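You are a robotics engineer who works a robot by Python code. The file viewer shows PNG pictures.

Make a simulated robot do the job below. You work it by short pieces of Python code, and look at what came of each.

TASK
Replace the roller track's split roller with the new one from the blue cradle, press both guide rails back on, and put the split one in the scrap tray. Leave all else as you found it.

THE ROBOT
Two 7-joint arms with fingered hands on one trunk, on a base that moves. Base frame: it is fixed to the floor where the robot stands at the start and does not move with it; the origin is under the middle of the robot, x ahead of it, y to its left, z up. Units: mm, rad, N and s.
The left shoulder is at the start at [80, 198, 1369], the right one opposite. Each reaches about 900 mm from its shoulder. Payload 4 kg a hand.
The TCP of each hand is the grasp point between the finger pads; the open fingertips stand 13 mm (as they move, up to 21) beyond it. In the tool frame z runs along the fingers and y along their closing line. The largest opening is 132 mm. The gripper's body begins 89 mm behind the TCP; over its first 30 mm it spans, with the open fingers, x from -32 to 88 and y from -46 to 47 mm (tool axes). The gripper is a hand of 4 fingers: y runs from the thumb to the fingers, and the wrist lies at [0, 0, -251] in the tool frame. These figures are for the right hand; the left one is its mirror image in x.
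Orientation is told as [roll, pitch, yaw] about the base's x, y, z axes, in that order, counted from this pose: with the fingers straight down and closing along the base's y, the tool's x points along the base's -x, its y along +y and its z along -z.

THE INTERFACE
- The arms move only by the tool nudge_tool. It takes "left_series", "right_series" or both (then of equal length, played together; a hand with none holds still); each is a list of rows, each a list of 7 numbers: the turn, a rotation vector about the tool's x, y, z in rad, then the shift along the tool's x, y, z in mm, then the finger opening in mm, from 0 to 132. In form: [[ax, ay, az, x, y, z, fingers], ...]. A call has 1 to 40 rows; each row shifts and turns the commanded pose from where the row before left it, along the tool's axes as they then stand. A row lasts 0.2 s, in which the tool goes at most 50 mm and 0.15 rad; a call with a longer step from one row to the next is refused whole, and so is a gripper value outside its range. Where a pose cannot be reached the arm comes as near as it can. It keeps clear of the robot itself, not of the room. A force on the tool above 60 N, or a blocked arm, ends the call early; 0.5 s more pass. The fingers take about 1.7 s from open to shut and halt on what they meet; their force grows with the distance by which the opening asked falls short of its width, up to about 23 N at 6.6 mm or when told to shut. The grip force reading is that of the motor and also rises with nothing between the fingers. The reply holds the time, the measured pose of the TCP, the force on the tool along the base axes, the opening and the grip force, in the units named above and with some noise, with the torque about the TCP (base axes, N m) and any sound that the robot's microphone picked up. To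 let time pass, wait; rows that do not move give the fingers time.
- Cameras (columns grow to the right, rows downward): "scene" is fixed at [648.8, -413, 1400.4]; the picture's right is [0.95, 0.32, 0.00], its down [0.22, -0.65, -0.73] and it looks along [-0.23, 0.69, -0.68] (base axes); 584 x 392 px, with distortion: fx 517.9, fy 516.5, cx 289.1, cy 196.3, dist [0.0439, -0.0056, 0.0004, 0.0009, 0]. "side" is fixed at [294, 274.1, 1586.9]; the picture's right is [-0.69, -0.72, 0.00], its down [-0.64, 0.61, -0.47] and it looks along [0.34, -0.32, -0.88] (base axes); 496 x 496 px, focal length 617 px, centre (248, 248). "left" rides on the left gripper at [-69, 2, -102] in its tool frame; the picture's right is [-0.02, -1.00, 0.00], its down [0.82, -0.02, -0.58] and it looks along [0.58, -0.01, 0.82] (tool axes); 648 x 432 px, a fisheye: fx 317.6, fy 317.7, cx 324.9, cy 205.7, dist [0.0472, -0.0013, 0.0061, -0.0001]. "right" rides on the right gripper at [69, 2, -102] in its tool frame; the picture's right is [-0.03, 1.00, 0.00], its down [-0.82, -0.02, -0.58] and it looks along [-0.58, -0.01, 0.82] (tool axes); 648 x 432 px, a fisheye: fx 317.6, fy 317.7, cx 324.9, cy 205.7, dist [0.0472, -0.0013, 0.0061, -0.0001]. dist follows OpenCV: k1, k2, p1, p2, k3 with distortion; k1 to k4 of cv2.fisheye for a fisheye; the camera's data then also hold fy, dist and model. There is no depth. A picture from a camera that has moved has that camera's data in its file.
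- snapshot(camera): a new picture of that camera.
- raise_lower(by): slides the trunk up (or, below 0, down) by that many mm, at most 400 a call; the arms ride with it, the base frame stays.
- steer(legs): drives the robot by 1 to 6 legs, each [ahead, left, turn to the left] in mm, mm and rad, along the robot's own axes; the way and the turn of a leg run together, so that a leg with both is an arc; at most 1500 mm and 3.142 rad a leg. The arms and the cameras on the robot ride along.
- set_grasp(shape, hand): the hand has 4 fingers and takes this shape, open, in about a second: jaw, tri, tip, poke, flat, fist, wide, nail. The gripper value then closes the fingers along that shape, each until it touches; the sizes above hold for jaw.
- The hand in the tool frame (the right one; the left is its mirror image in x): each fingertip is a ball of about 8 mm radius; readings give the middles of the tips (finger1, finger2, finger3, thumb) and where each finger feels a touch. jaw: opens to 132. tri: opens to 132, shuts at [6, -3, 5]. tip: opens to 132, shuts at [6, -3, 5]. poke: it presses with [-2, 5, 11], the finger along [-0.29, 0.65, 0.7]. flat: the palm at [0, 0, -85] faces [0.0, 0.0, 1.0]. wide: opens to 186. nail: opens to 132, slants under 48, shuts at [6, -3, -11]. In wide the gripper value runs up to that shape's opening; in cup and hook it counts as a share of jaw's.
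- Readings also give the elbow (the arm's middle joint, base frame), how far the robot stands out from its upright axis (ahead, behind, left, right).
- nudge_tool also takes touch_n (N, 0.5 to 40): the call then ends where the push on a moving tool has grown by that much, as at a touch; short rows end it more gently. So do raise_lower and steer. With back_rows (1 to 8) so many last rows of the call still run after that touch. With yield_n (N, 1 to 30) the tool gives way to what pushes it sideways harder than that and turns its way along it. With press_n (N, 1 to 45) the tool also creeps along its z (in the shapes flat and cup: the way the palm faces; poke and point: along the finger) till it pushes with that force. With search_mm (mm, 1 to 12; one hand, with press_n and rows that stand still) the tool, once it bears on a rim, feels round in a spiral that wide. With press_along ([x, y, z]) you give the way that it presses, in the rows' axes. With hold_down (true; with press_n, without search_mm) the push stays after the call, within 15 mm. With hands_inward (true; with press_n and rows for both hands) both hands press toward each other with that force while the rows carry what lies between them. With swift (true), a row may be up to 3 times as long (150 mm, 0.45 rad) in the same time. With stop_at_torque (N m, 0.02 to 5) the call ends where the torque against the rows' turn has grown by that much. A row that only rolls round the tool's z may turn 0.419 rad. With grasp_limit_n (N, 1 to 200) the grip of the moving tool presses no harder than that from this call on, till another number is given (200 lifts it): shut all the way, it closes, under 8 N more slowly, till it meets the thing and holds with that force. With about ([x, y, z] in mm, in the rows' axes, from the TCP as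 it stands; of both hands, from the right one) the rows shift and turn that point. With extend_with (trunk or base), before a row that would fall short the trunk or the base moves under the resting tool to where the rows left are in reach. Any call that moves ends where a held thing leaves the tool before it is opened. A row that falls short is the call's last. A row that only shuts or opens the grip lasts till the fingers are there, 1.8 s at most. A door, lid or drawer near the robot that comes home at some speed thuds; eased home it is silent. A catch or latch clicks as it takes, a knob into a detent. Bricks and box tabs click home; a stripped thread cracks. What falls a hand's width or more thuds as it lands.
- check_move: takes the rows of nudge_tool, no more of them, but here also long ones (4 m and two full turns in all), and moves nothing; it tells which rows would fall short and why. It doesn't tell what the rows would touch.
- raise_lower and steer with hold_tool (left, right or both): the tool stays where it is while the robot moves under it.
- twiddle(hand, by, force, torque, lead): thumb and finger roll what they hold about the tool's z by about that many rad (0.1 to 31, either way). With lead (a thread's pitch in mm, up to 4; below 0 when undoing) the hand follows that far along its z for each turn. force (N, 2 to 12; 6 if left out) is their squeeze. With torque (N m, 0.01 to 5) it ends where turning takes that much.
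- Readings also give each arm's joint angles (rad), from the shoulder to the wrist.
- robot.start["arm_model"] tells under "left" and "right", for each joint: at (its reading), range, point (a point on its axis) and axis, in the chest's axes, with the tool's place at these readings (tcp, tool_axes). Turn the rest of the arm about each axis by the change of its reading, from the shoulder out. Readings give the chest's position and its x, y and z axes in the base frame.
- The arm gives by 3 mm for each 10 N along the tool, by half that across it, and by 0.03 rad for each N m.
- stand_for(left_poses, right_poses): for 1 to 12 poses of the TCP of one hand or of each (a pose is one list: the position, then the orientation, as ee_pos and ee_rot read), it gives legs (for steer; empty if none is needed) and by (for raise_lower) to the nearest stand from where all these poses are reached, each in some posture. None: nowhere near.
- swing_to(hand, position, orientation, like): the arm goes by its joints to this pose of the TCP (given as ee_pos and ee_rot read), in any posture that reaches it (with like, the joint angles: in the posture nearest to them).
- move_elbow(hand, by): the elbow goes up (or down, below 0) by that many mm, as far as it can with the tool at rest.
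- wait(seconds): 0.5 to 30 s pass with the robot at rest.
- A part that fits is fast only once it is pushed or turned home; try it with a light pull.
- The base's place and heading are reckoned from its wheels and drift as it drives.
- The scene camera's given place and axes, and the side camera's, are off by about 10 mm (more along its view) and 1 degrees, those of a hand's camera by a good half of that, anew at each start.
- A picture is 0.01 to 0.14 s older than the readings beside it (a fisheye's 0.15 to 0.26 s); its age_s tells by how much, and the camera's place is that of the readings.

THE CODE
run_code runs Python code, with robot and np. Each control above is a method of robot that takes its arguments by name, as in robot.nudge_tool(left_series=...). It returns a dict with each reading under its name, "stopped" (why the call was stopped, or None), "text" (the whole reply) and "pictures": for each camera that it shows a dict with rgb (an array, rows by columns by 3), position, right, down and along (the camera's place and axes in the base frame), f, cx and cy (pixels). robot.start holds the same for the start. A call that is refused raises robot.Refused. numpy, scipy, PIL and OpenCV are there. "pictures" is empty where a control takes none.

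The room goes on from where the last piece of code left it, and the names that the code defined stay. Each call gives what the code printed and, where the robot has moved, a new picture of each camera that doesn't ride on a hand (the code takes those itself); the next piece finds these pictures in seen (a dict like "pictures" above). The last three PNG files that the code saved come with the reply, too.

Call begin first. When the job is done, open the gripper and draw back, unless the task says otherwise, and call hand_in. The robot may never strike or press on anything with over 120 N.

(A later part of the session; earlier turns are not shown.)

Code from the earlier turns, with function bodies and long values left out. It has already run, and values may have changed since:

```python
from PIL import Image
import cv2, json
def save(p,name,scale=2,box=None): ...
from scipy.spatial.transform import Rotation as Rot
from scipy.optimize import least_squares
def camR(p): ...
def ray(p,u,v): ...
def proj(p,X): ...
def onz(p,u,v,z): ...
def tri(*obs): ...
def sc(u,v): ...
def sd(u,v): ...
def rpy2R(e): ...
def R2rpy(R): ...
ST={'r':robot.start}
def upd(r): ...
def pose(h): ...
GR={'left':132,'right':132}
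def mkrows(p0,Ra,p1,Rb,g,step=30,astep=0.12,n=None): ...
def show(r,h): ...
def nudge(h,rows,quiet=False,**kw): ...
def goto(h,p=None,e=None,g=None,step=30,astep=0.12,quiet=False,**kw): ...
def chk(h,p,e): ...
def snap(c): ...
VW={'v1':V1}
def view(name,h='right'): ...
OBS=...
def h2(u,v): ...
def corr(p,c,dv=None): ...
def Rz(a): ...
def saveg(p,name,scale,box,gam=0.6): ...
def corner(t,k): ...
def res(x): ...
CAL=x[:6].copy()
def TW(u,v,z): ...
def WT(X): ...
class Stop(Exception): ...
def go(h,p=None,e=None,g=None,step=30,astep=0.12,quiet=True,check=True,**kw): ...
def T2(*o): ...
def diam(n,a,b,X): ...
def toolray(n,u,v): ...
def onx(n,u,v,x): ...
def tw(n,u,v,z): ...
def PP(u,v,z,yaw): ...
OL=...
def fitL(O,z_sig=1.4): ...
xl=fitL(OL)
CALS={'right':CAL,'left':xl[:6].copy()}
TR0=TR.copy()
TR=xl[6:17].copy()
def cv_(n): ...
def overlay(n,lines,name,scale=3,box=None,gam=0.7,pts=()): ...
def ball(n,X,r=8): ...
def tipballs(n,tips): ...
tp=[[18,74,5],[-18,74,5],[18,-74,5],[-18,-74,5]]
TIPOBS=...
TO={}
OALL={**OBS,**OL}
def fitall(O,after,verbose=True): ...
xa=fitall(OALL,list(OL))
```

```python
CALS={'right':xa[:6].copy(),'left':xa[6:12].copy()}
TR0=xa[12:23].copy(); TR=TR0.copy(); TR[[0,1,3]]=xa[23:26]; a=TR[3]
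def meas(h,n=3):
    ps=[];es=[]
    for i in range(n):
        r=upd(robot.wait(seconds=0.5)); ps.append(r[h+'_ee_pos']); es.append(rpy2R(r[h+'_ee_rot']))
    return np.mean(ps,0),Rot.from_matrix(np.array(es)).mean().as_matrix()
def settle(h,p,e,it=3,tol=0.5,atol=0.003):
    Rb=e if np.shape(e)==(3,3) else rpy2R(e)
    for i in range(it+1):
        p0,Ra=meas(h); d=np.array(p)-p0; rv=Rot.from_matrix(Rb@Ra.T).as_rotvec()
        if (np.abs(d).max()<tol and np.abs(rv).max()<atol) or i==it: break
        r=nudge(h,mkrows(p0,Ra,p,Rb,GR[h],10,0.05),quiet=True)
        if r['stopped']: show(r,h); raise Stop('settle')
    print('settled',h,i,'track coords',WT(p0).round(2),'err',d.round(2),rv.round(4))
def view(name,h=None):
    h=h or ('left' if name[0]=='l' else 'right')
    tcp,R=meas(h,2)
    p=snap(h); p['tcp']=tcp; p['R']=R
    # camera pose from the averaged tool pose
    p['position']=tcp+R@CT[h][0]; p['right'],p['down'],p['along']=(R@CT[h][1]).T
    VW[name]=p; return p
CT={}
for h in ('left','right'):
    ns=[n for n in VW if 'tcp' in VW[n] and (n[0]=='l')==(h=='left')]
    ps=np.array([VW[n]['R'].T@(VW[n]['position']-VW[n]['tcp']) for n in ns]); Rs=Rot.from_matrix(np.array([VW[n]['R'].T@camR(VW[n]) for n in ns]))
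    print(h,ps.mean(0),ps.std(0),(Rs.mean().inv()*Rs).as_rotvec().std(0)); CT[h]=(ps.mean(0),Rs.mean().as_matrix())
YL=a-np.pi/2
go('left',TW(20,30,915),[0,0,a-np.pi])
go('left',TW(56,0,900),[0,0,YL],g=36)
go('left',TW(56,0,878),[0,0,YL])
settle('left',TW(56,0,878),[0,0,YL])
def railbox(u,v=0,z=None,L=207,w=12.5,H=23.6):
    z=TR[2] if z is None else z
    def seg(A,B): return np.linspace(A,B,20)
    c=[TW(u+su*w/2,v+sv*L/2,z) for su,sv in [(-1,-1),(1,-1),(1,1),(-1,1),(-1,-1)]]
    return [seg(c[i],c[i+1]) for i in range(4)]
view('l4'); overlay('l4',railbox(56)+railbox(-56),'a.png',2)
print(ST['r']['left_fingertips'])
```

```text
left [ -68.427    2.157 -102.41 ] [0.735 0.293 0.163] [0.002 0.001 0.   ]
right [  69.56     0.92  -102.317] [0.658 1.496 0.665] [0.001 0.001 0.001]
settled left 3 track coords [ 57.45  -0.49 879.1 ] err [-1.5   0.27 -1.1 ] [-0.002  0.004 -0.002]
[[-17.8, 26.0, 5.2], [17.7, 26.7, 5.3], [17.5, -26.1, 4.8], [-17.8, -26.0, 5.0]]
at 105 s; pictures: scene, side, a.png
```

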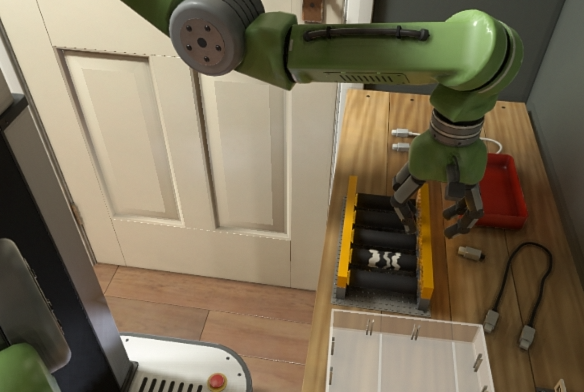

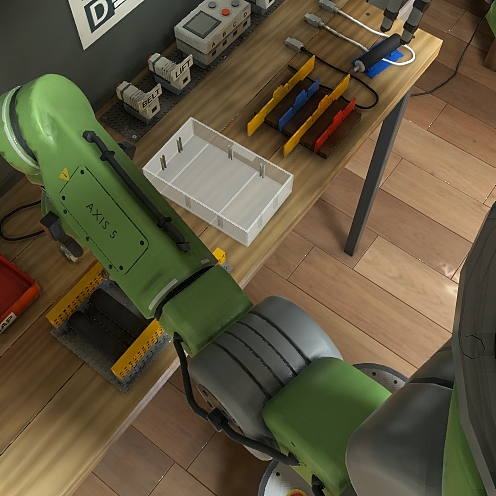

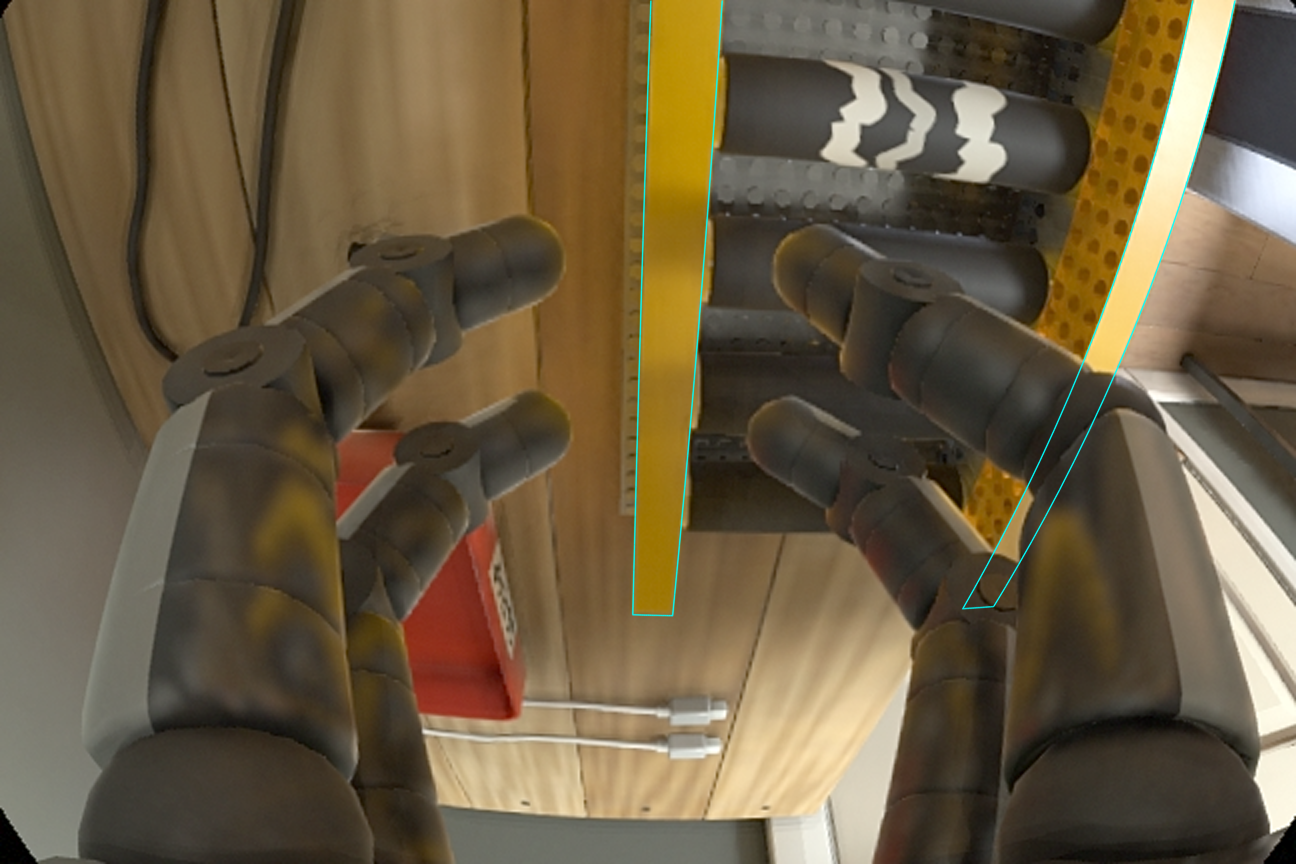

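```python
def tc(h='left',r=None):
    r=r or ST['r']; return WT(r[h+'_ee_pos']).round(2),np.array(r[h+'_ee_rot'])
for i in range(4):
    r=upd(robot.wait(seconds=0.5)); p=snap('left'); print(*tc(), WT(p['position']), r['chest position'])
def dmove(h,d,rv=(0,0,0),g=None,n=1,quiet=True,still=0,**kw):
    """shift d and turn rv in track axes"""
    p0,Ra=pose(h); g=GR[h] if g is None else g
    Rb=Rot.from_rotvec(Rz(a)@np.array(rv,float)).as_matrix()@Ra
    rows=mkrows(p0,Ra,p0+Rz(a)@np.array(d,float),Rb,g,n=n)+[[0,0,0,0,0,0,g]]*still
    return nudge(h,rows,quiet=quiet,**kw)
for d in [(-.5,0,0)]*5+[(.5,0,0)]*5:
    dmove('left',d); x1=tc(); upd(robot.wait(seconds=1.0)); print(d,*x1,*tc())
```

```text
[ 57.48  -0.49 879.1 ] [ 0.004  0.001 -1.419] [ 60.44  -70.817 980.9  ] [196.8, -31.1, 1370.3]
[ 57.48  -0.49 879.1 ] [ 0.004  0.001 -1.419] [ 60.44  -70.817 980.9  ] [196.8, -31.1, 1370.3]
[ 57.48  -0.49 879.1 ] [ 0.004  0.001 -1.419] [ 60.44  -70.817 980.9  ] [196.8, -31.1, 1370.3]
[ 57.48  -0.49 879.1 ] [ 0.004  0.001 -1.419] [ 60.44  -70.817 980.9  ] [196.8, -31.1, 1370.3]
(-0.5, 0, 0) [ 57.73  -1.54 879.4 ] [ 0.004  0.001 -1.419] [ 57.61  -1.62 879.4 ] [ 0.004  0.001 -1.419]
(-0.5, 0, 0) [ 57.71  -1.64 879.3 ] [ 0.004  0.001 -1.419] [ 56.55  -1.26 878.7 ] [ 0.004  0.001 -1.419]
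(-0.5, 0, 0) [ 53.93  -0.56 877.6 ] [ 0.002  0.001 -1.419] [ 53.93  -0.56 877.6 ] [ 0.004  0.001 -1.419]
(-0.5, 0, 0) [ 54.65  -1.18 879.2 ] [ 0.004  0.001 -1.419] [ 54.55  -1.16 879.2 ] [ 0.004  0.001 -1.419]
(-0.5, 0, 0) [ 54.55  -1.16 879.2 ] [ 0.004  0.001 -1.419] [ 54.55  -1.16 879.2 ] [ 0.004  0.001 -1.419]
(0.5, 0, 0) [ 54.55  -1.16 879.2 ] [ 0.004  0.001 -1.419] [ 54.55  -1.16 879.2 ] [ 0.004  0.001 -1.419]
(0.5, 0, 0) [ 54.55  -1.16 879.2 ] [ 0.004  0.001 -1.419] [ 54.55  -1.16 879.2 ] [ 0.004  0.001 -1.419]
(0.5, 0, 0) [ 55.03  -0.63 879.5 ] [ 0.004  0.001 -1.419] [ 55.03  -0.63 879.4 ] [ 0.004  0.001 -1.419]
(0.5, 0, 0) [ 56.07   0.23 877.3 ] [ 0.002  0.003 -1.419] [ 56.18   0.31 877.4 ] [ 0.004  0.001 -1.419]
(0.5, 0, 0) [ 56.18   0.31 877.4 ] [ 0.004  0.001 -1.419] [ 56.18   0.31 877.4 ] [ 0.004  0.001 -1.419]
at 121 s; pictures: scene, side
```

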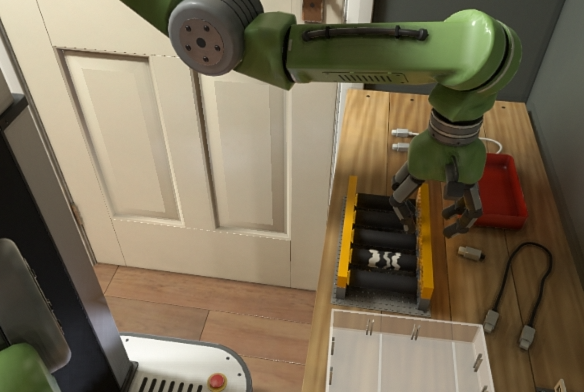

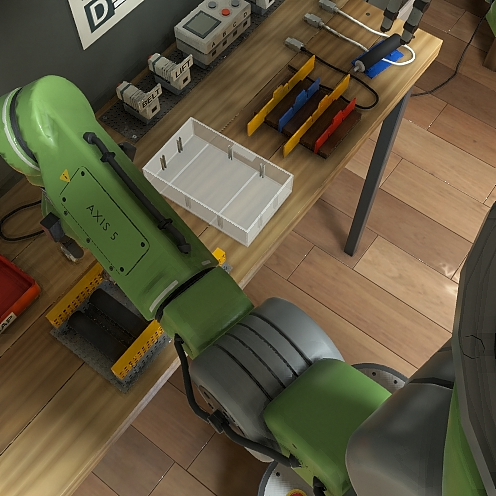

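```python
def view(name,h=None,w=0.6):
    h=h or ('left' if name[0]=='l' else 'right')
    r=upd(robot.wait(seconds=w))
    p=snap(h); p['tcp']=np.array(r[h+'_ee_pos']); p['R']=rpy2R(r[h+'_ee_rot']); p['read']=r; VW[name]=p; return p
def st(h='left',r=None):
    r=r or ST['r']; F=r.get(h+'_mean force',r[h+'_wrist_force'])
    ex=[l for l in r['text'].split('\n') if not any(l.startswith(k+':') for k in ST['keys']) and 'joints allow' not in l and 'stops so far' not in l and 'mean force' not in l]
    print(h[0],'p',WT(r[h+'_ee_pos']).round(1),'e',np.array(r[h+'_ee_rot']),'F',(Rz(a).T@np.array(F)).round(1),'T',(Rz(a).T@np.array(r[h+'_ft_torque'])).round(2),'w',r[h+'_grip_width'],'g',r[h+'_grip_force'],*ex)
dmove('left',(0,0,-29),n=6,touch_n=5); st()
view('l5'); st()
overlay('l5',railbox(56)+railbox(-56),'a.png',2)
```

```text
l p [ 56.8   0.2 850.5] e [ 0.004  0.003 -1.419] F [-1.2 -0.1 -0.4] T [-0.01 -0.01 -0.03] w 35.4 g 0.1
l p [ 56.5   0.4 850.1] e [ 0.004  0.001 -1.419] F [ 0.1 -0.  -0.1] T [0.01 0.01 0.03] w 35.4 g 0.0
at 123 s; pictures: scene, side, a.png
```

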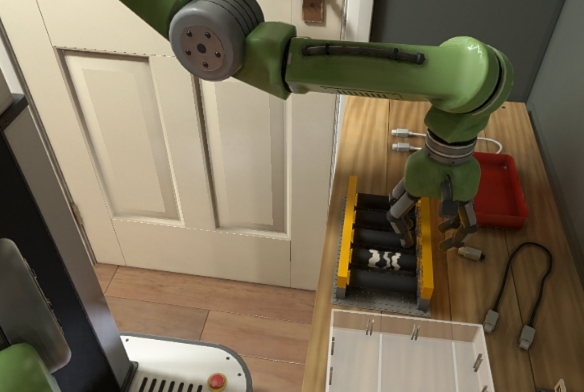

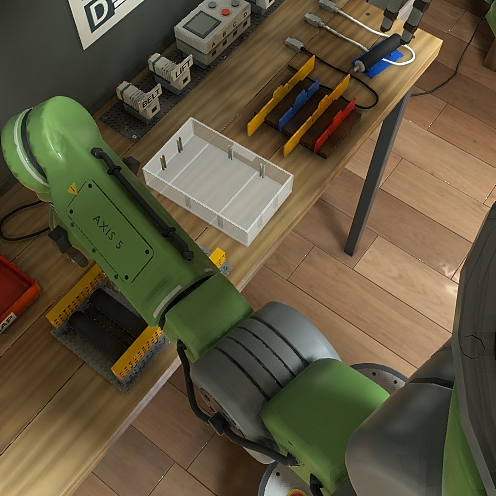

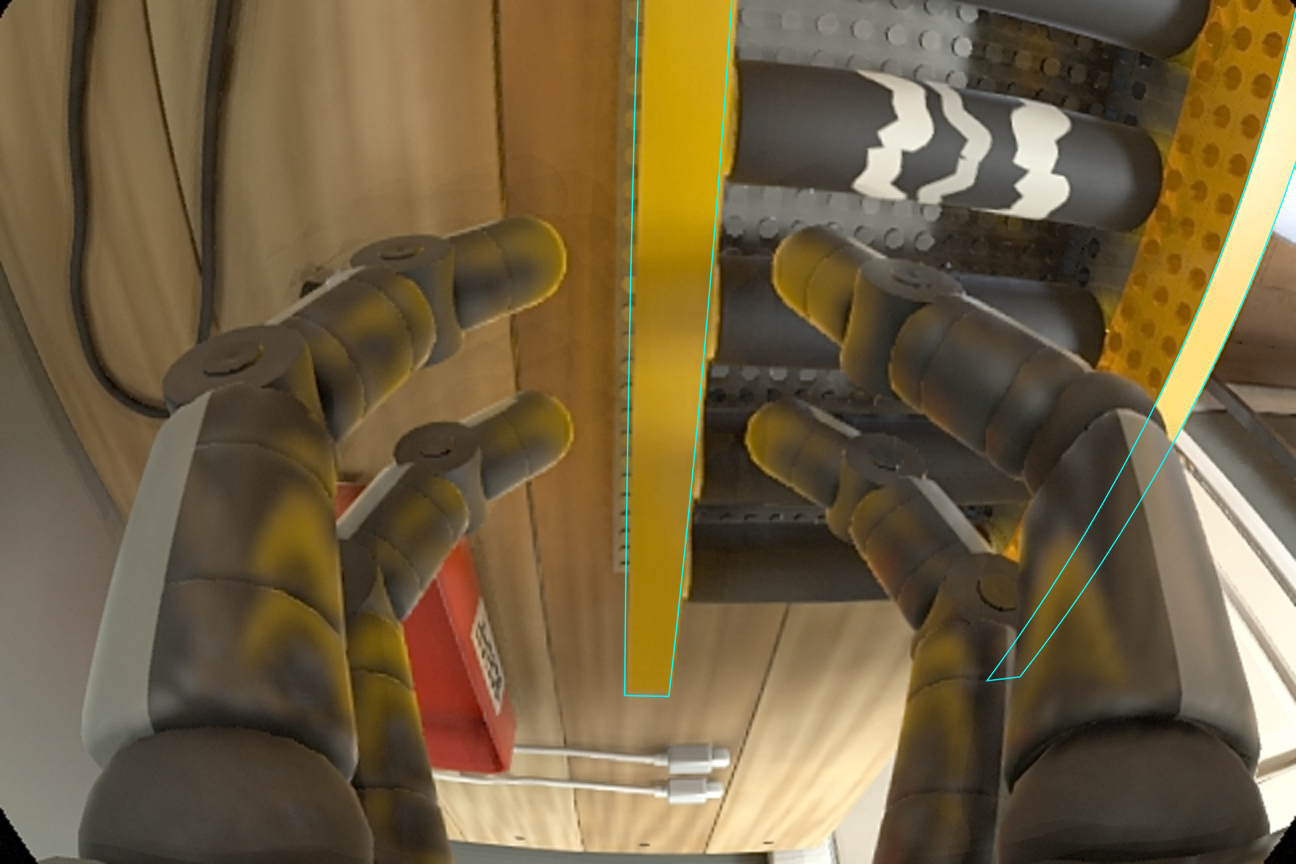

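```python
dmove('left',(0,0,-2)); 
nudge('left',[[0,0,0,0,0,0,18]],quiet=True); st()
nudge('left',[[0,0,0,0,0,0,0]]*3,quiet=True); st()
view('l6'); st(); print(ST['r']['left_fingertips'])
GRF=pose('left')
for i in range(4):
    r=dmove('left',(0,0,1.5),still=3); st()
    if r['stopped']: break
view('l7'); st()
overlay('l6',railbox(56)+railbox(-56),'a.png',2); overlay('l7',railbox(56)+railbox(-56),'b.png',2)
```

```text
l p [ 59.   -0.9 846.5] e [ 0.004  0.001 -1.419] F [-0.4  0.   0.2] T [-0.01  0.02  0.  ] w 17.8 g 0.0
l p [ 56.7  -0.5 846. ] e [ 0.    -0.001 -1.42 ] F [-1.5 -0.2  0.3] T [-0.03  0.   -0.07] w 8.4 g 23.0 left_touch: [[-18.1, 5.1, 4.3], [18.0, 5.5, 4.2], [18.3, -7.3, 5.0], [-18.2, -7.2, 4.9]]
l p [ 56.7  -0.5 846. ] e [ 0.    -0.001 -1.42 ] F [-2.5  0.1 -0.2] T [ 0.01  0.05 -0.06] w 8.4 g 23.0 left_touch: [[-18.2, 4.3, 3.6], [18.4, 5.4, 3.5], [18.0, -7.4, 4.6], [-17.9, -6.9, 4.8]]
[[-17.7, 10.1, 4.6], [19.1, 9.8, 4.0], [17.3, -12.0, 5.4], [-18.4, -11.9, 5.7]]
l p [ 56.7  -0.5 846.2] e [ 0.    -0.001 -1.42 ] F [-2.5 -0.9 -3.2] T [-0.03  0.02  0.  ] w 8.4 g 22.8 left_touch: [[-17.9, 5.5, 4.4], [17.7, 5.3, 4.4], [17.4, -7.6, 5.1], [-18.3, -7.6, 5.1]]
l p [ 55.7   0.5 850.1] e [ 0.     0.001 -1.421] F [-1.9  0.   0.4] T [ 0.03  0.04 -0.06] w 8.7 g 23.6 left_touch: [[-17.8, 5.5, 3.8], [17.8, 5.8, 4.3], [17.8, -6.8, 5.7], [-17.8, -7.1, 5.3]] heard: pop
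l p [ 57.5  -0.7 852.3] e [ 0.001  0.001 -1.42 ] F [-0.1  0.2 -0.1] T [ 0.    0.02 -0.01] w 8.7 g 23.0 left_touch: [[-17.7, 5.4, 3.5], [18.1, 6.0, 4.3], [17.3, -7.3, 4.4], [-18.0, -7.0, 5.0]]
l p [ 56.5  -0.1 854. ] e [ 0.001  0.001 -1.42 ] F [-0.2 -0.2 -0.1] T [-0.04 -0.01  0.  ] w 8.7 g 23.3 left_touch: [[-18.2, 5.5, 4.6], [18.0, 5.7, 4.2], [18.2, -7.3, 5.2], [-17.5, -6.6, 5.6]]
l p [ 56.5  -0.1 854. ] e [ 0.001  0.001 -1.42 ] F [-0.3  0.2 -0.2] T [-0.01  0.02  0.02] w 8.7 g 23.2 left_touch: [[-19.1, 5.9, 3.5], [17.2, 6.3, 4.4], [17.9, -6.4, 5.0], [-18.2, -7.6, 5.2]]
at 131 s; pictures: scene, side, a.png, b.png
```

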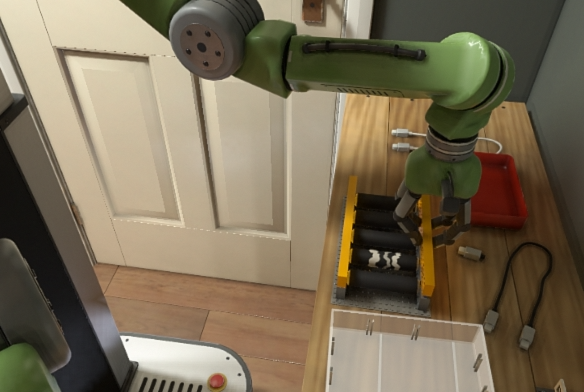

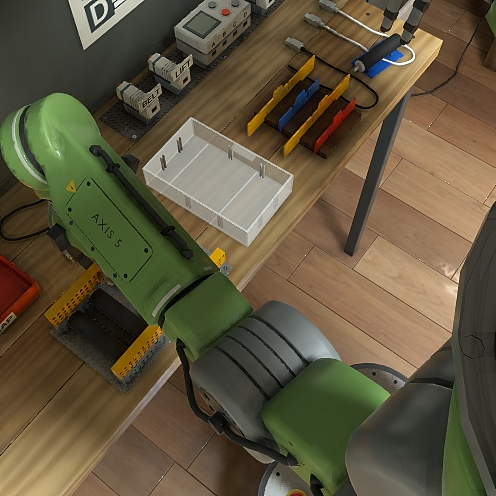

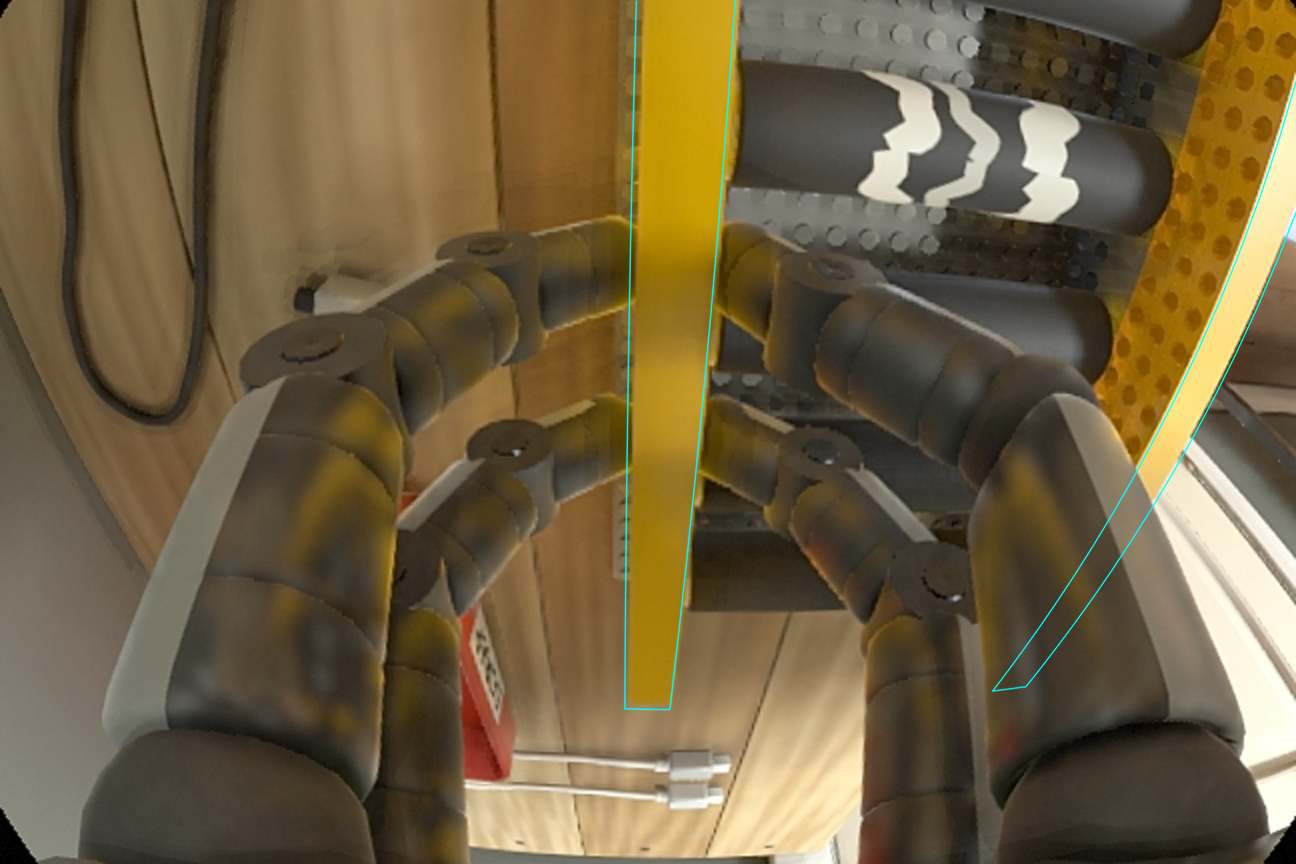

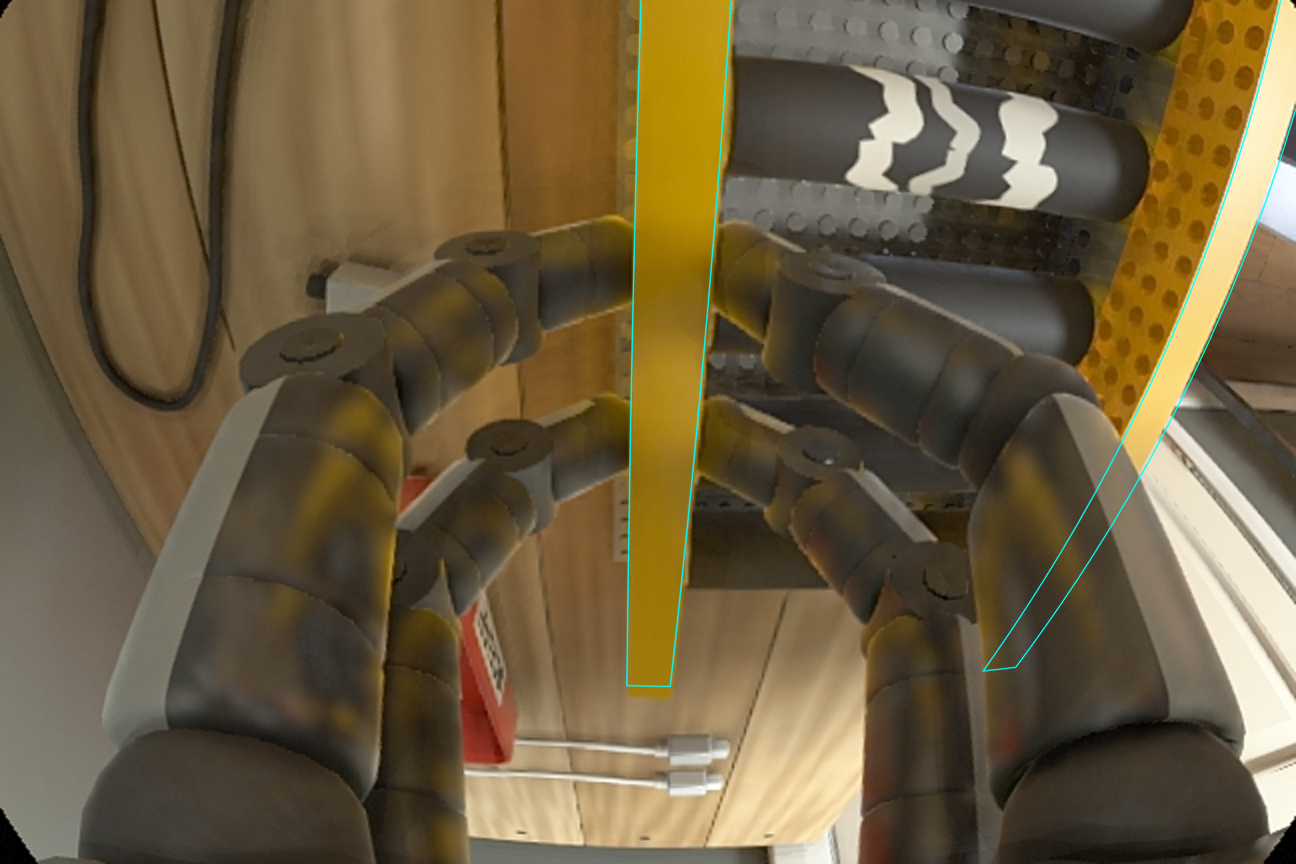

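```python
save(seen['scene'],'a.png',8,(325,165,465,325))
for i in range(3):
    r=dmove('left',(0,0,3),still=3); st()
view('l8'); overlay('l8',railbox(56)+railbox(-56),'b.png',2)
save(snap('scene'),'c.png',8,(325,165,465,325))
```

```text
l p [ 54.9  -0.  857.8] e [ 0.001  0.001 -1.42 ] F [0.1 0.4 0.1] T [0.02 0.01 0.03] w 8.7 g 23.1 left_touch: [[-18.2, 5.1, 4.4], [17.9, 5.3, 4.2], [18.3, -7.9, 4.8], [-17.6, -6.6, 5.3]]
l p [ 56.5   1.3 860.2] e [ 0.001  0.001 -1.42 ] F [ 0.2 -0.1 -0.2] T [ 0.01 -0.03 -0.02] w 8.7 g 22.9 left_touch: [[-18.6, 6.1, 4.8], [18.7, 6.5, 4.0], [17.5, -6.4, 5.3], [-18.6, -7.1, 4.9]]
l p [ 56.7   0.3 861. ] e [ 0.     0.001 -1.42 ] F [ 0.1  0.3 -0.2] T [ 0.02 -0.01 -0.02] w 8.7 g 22.5 left_touch: [[-17.2, 6.0, 5.2], [18.0, 5.6, 4.0], [18.0, -7.2, 5.2], [-18.4, -6.7, 5.2]]
at 134 s; pictures: scene, side, a.png, b.png, c.png
```

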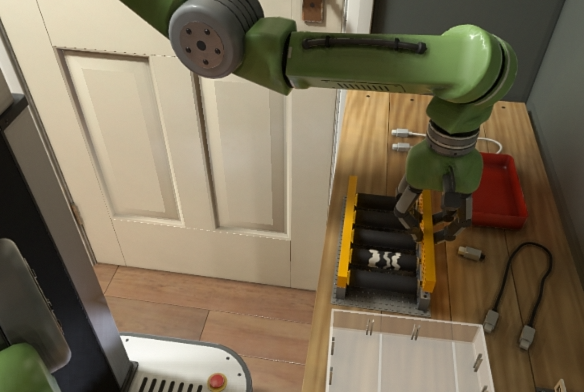

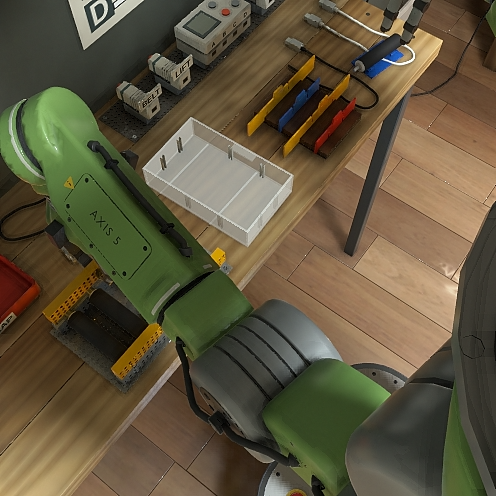

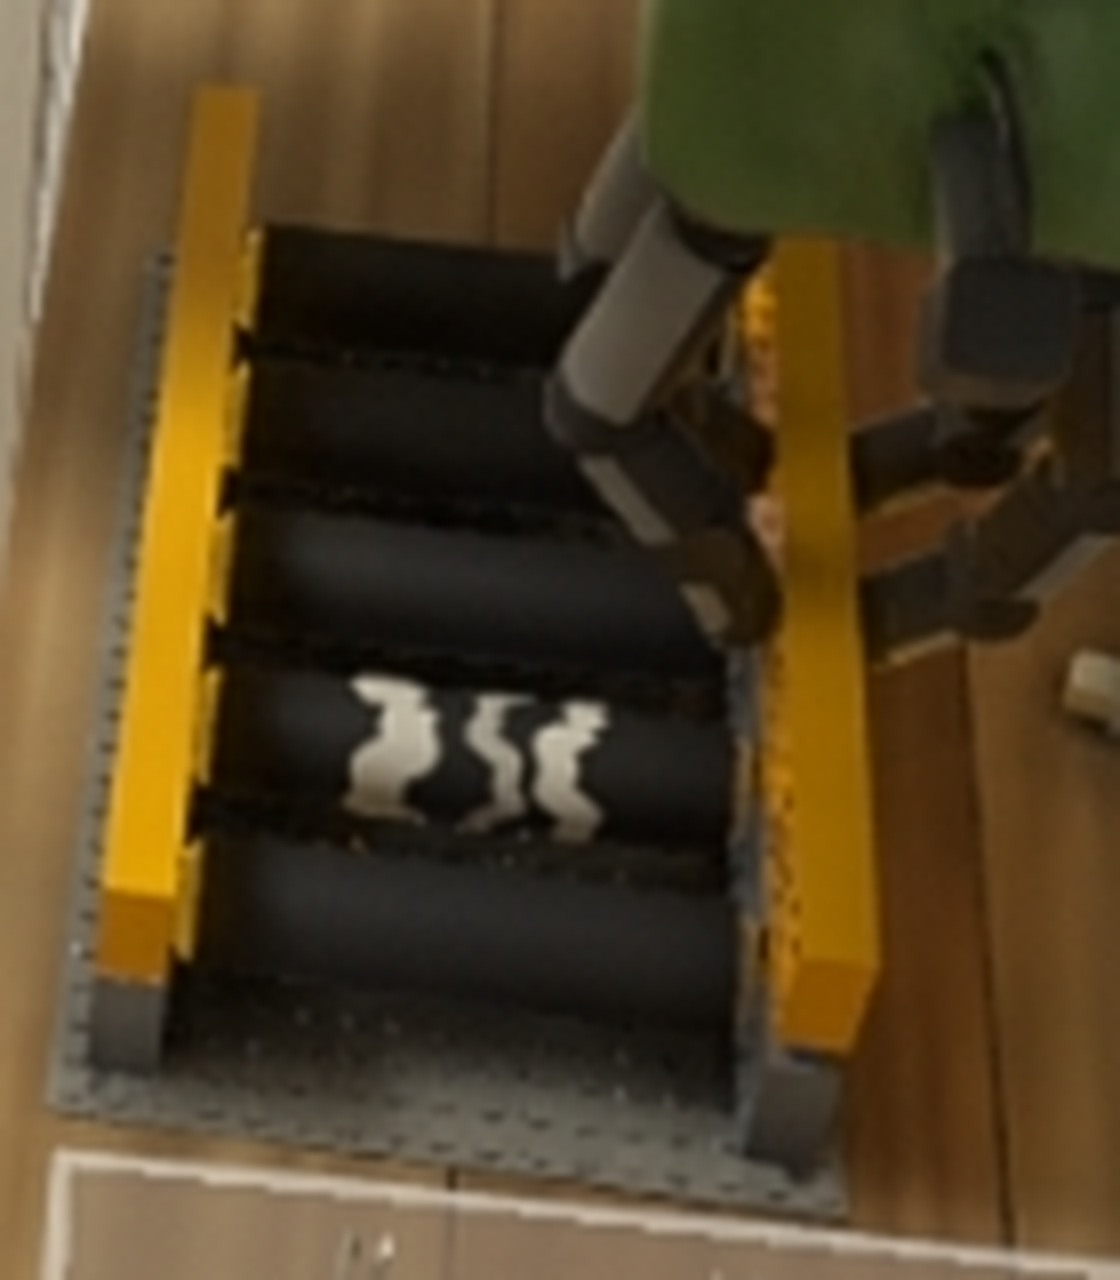

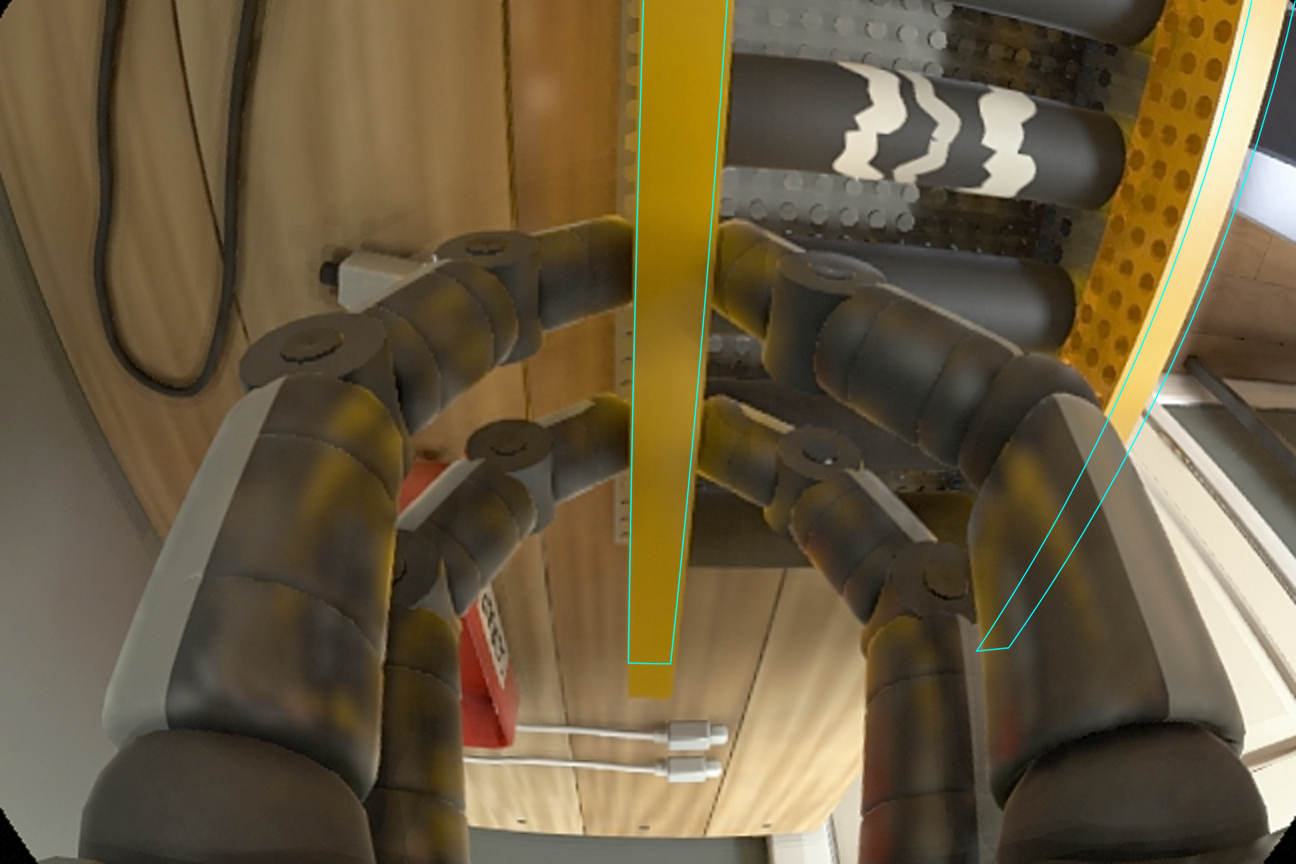

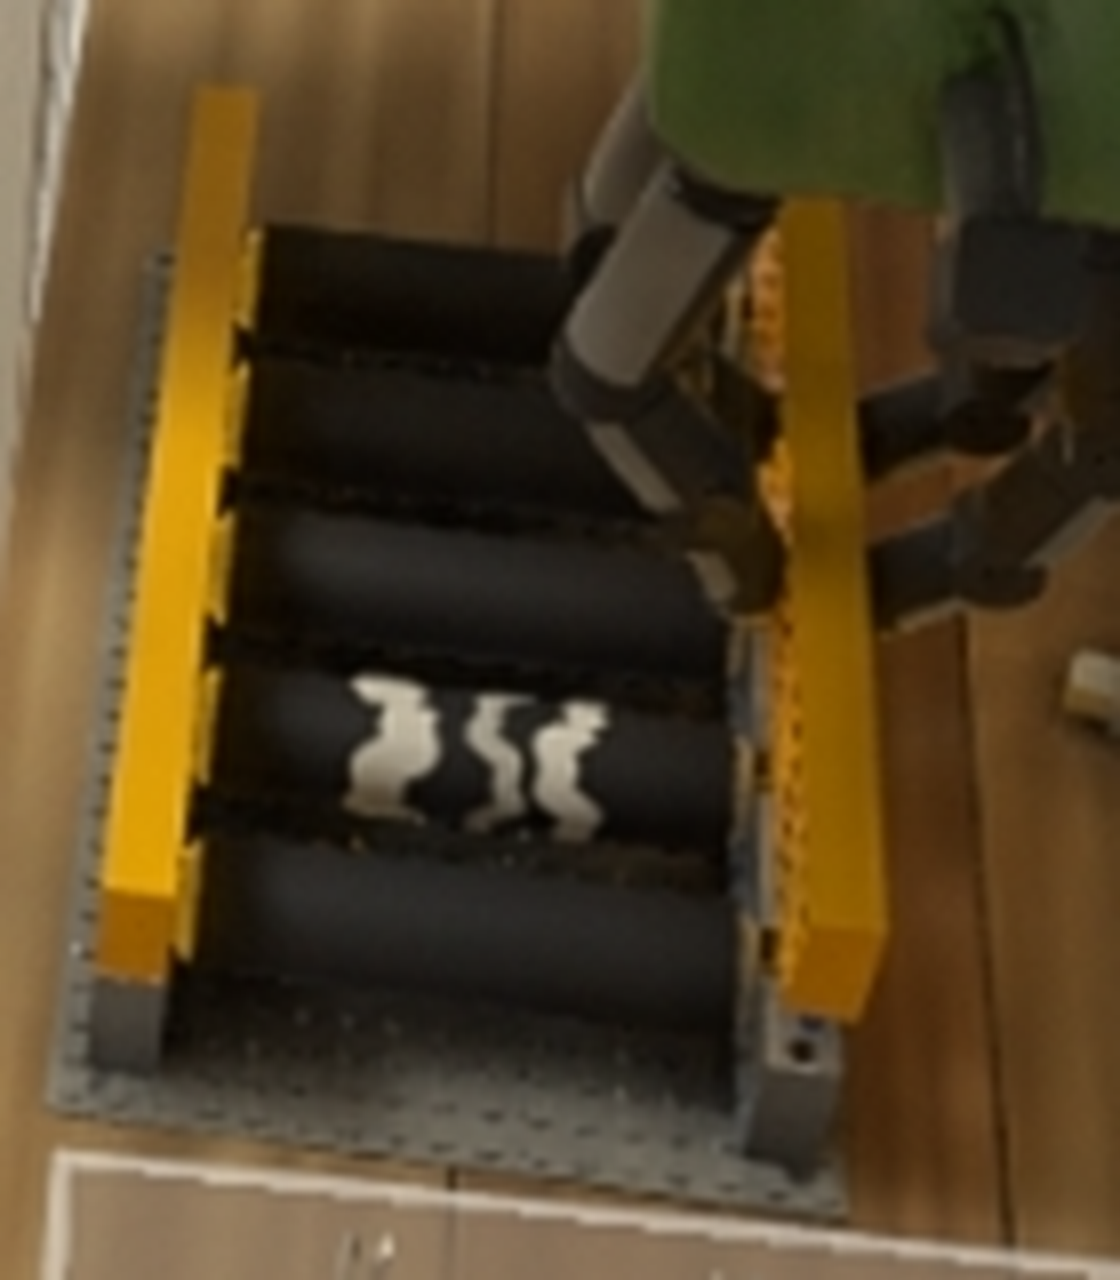

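```python
dmove('left',(0,0,50),n=6); st()
go('right',[720,-400,935],[0,0,0.1],g=132)
go('right',[690,-150,935],[0,0,0.6])
chk('right',TW(-60,-130,900),[0,-0.5,a+0.6])
save(snap('scene'),'c.png',6,(325,125,485,325))
```

```text
l p [ 56.3  -0.2 911.8] e [ 0.001  0.001 -1.42 ] F [0.8 0.2 0. ] T [ 0.    0.   -0.02] w 8.7 g 22.9 left_touch: [[-18.8, 5.6, 4.0], [18.0, 5.8, 3.1], [17.9, -6.9, 5.0], [-18.7, -6.9, 5.2]]
every row is in reach
right fingertips at the last pose, as now bent (base frame): [[533.0, 54.0, 887.0], [557.0, 75.0, 905.0], [657.0, -33.0, 905.0], [634.0, -55.0, 887.0]]
at 140 s; pictures: scene, side, c.png
```

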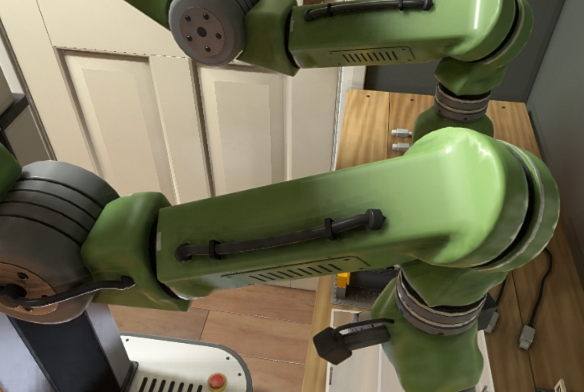

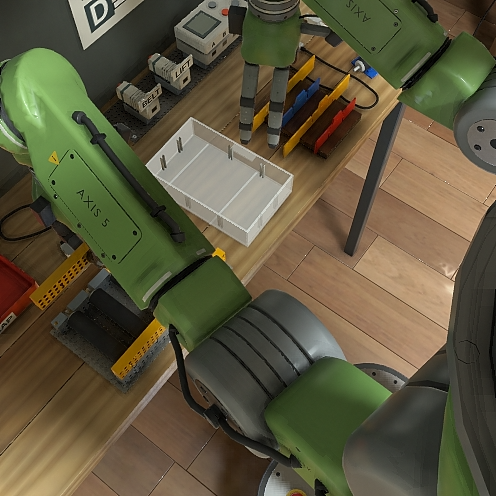

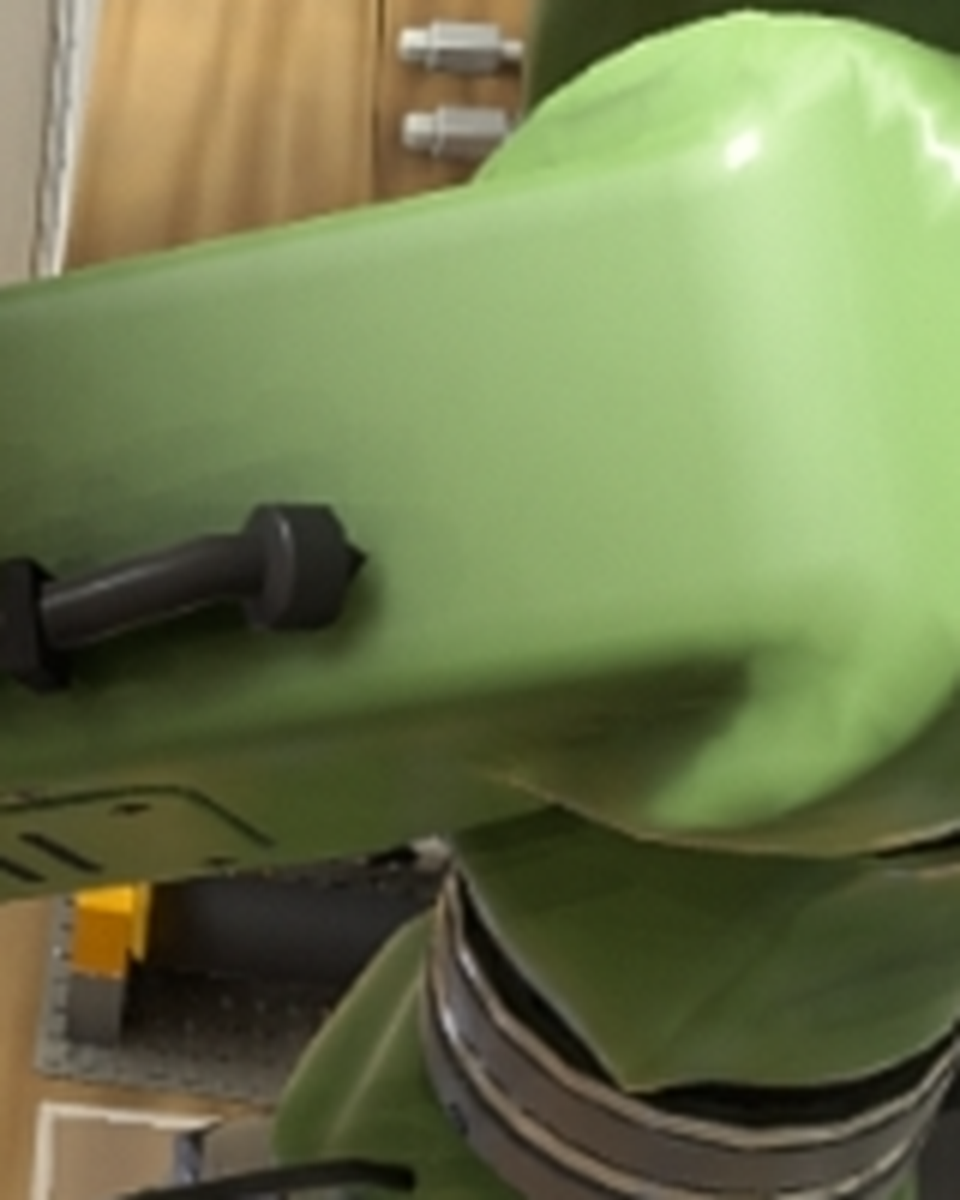

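```python
go('right',TW(-60,-130,900),[0,-0.5,a+0.6])
save(view('r1'),'a.png',2)
go('right',TW(-70,-40,895),[0,-0.7,a+0.1]); save(view('r2'),'b.png',2)
```

```text
at 145 s; pictures: scene, side, a.png, b.png
```

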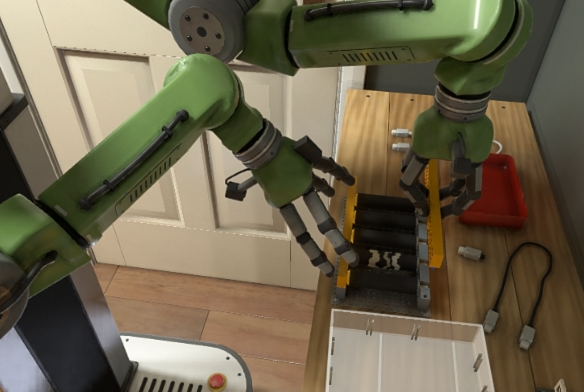

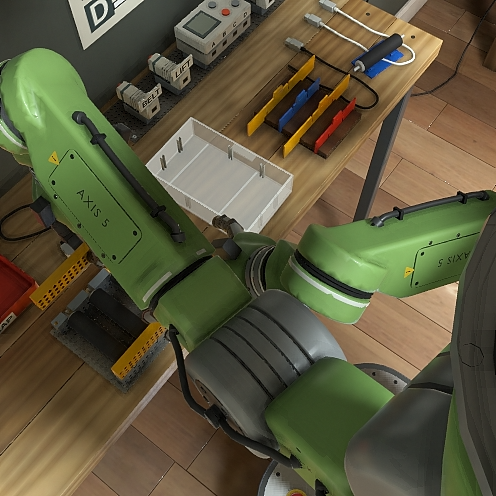

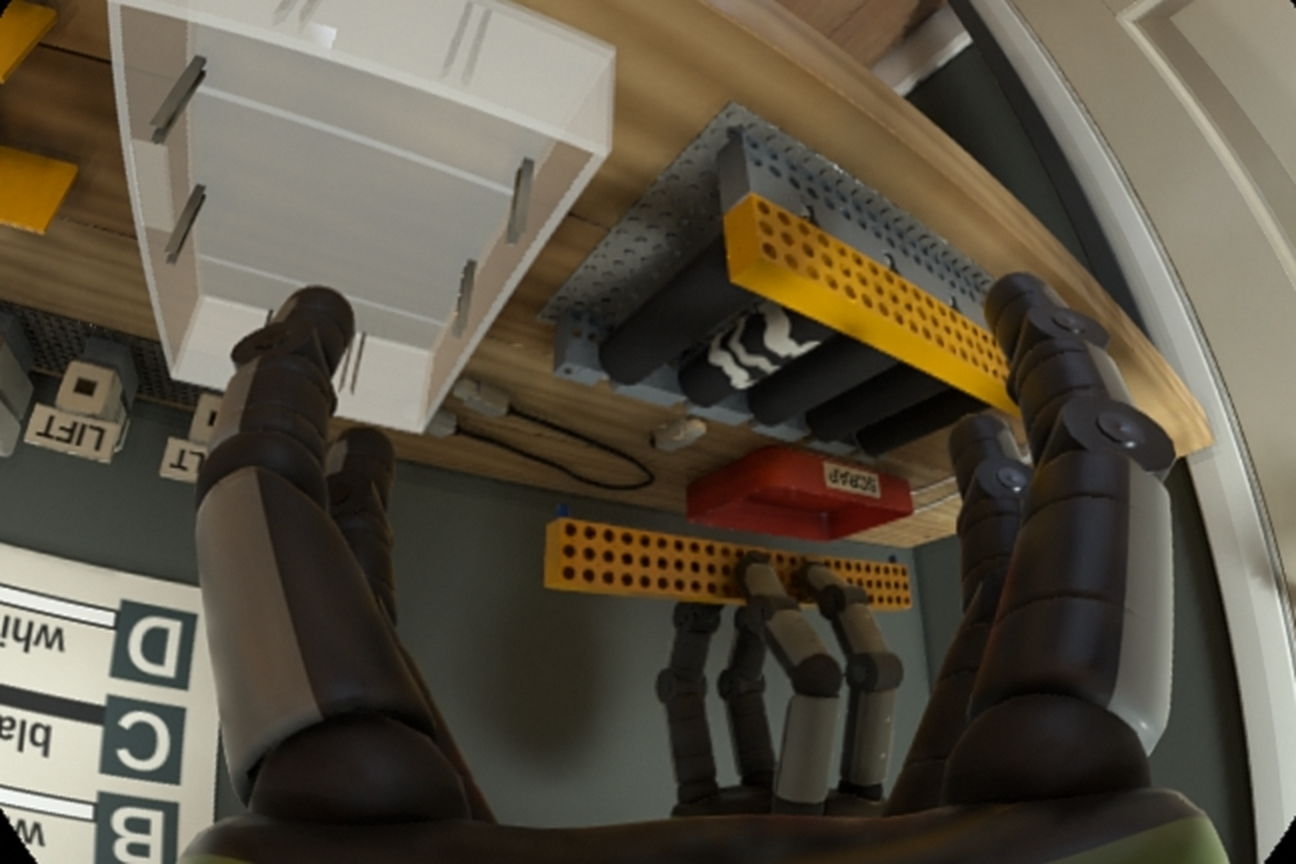

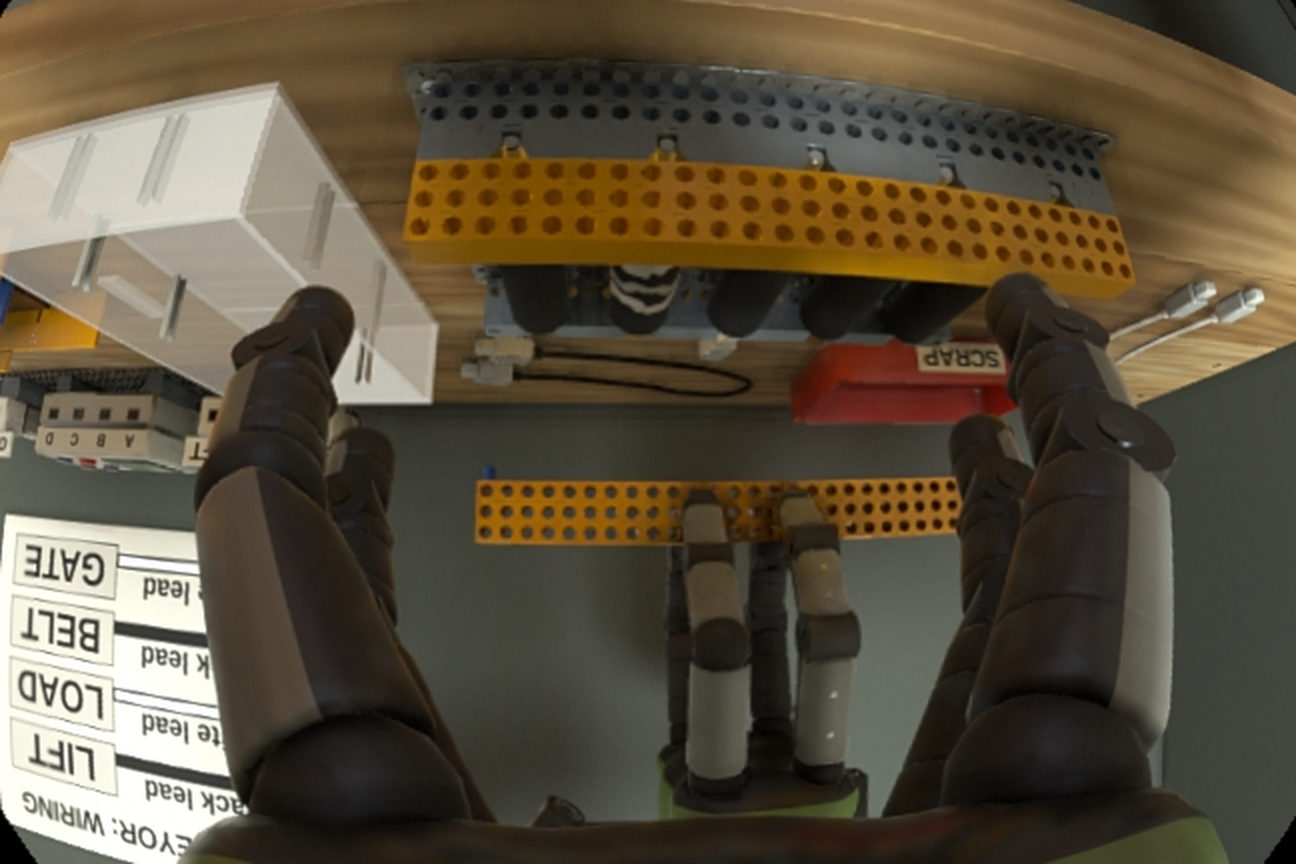

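```python
def zoom(n,box,name,scale=8,gam=0.6):
    q=VW[n]; a_=((np.asarray(q['rgb'])/255.)**gam*255).astype(np.uint8)
    im=cv2.resize(a_[box[1]:box[3],box[0]:box[2]],None,fx=scale,fy=scale,interpolation=cv2.INTER_CUBIC)
    Image.fromarray(im).save(name)
go('right',TW(-50,0,895),[0,-0.7,a]); view('r3')
zoom('r3',(170,130,500,300),'a.png',4)
go('right',TW(10,-130,900),[0,-0.3,a+0.3]); save(view('r4'),'b.png',2)
zoom('r4',(270,140,430,320),'c.png',6)
```

```text
right hand would fall short: row 1, 2 (row 1: the arm would meet the other arm; short by 11.0 mm and 0.017 rad; the last pose is in reach with the trunk moved by 50.0 mm; with extend_with the robot looks for a place from which the rows are in reach)
right fingertips at the last pose, as now bent (base frame): [[560.0, 210.0, 880.0], [587.0, 215.0, 903.0], [610.0, 68.0, 903.0], [582.0, 64.0, 879.0]]
Traceback (most recent call last):
  File "code29", line 6, in <module>
    go('right',TW(-50,0,895),[0,-0.7,a]); view('r3')
    ~~^^^^^^^^^^^^^^^^^^^^^^^^^^^^^^^^^^
  File "code14", line 11, in go
    if 'every row is in reach' not in t: print(t); raise Stop('reach')
                                                   ^^^^^^^^^^^^^^^^^^^
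Stop: reach
at 145 s; pictures: scene, side
```

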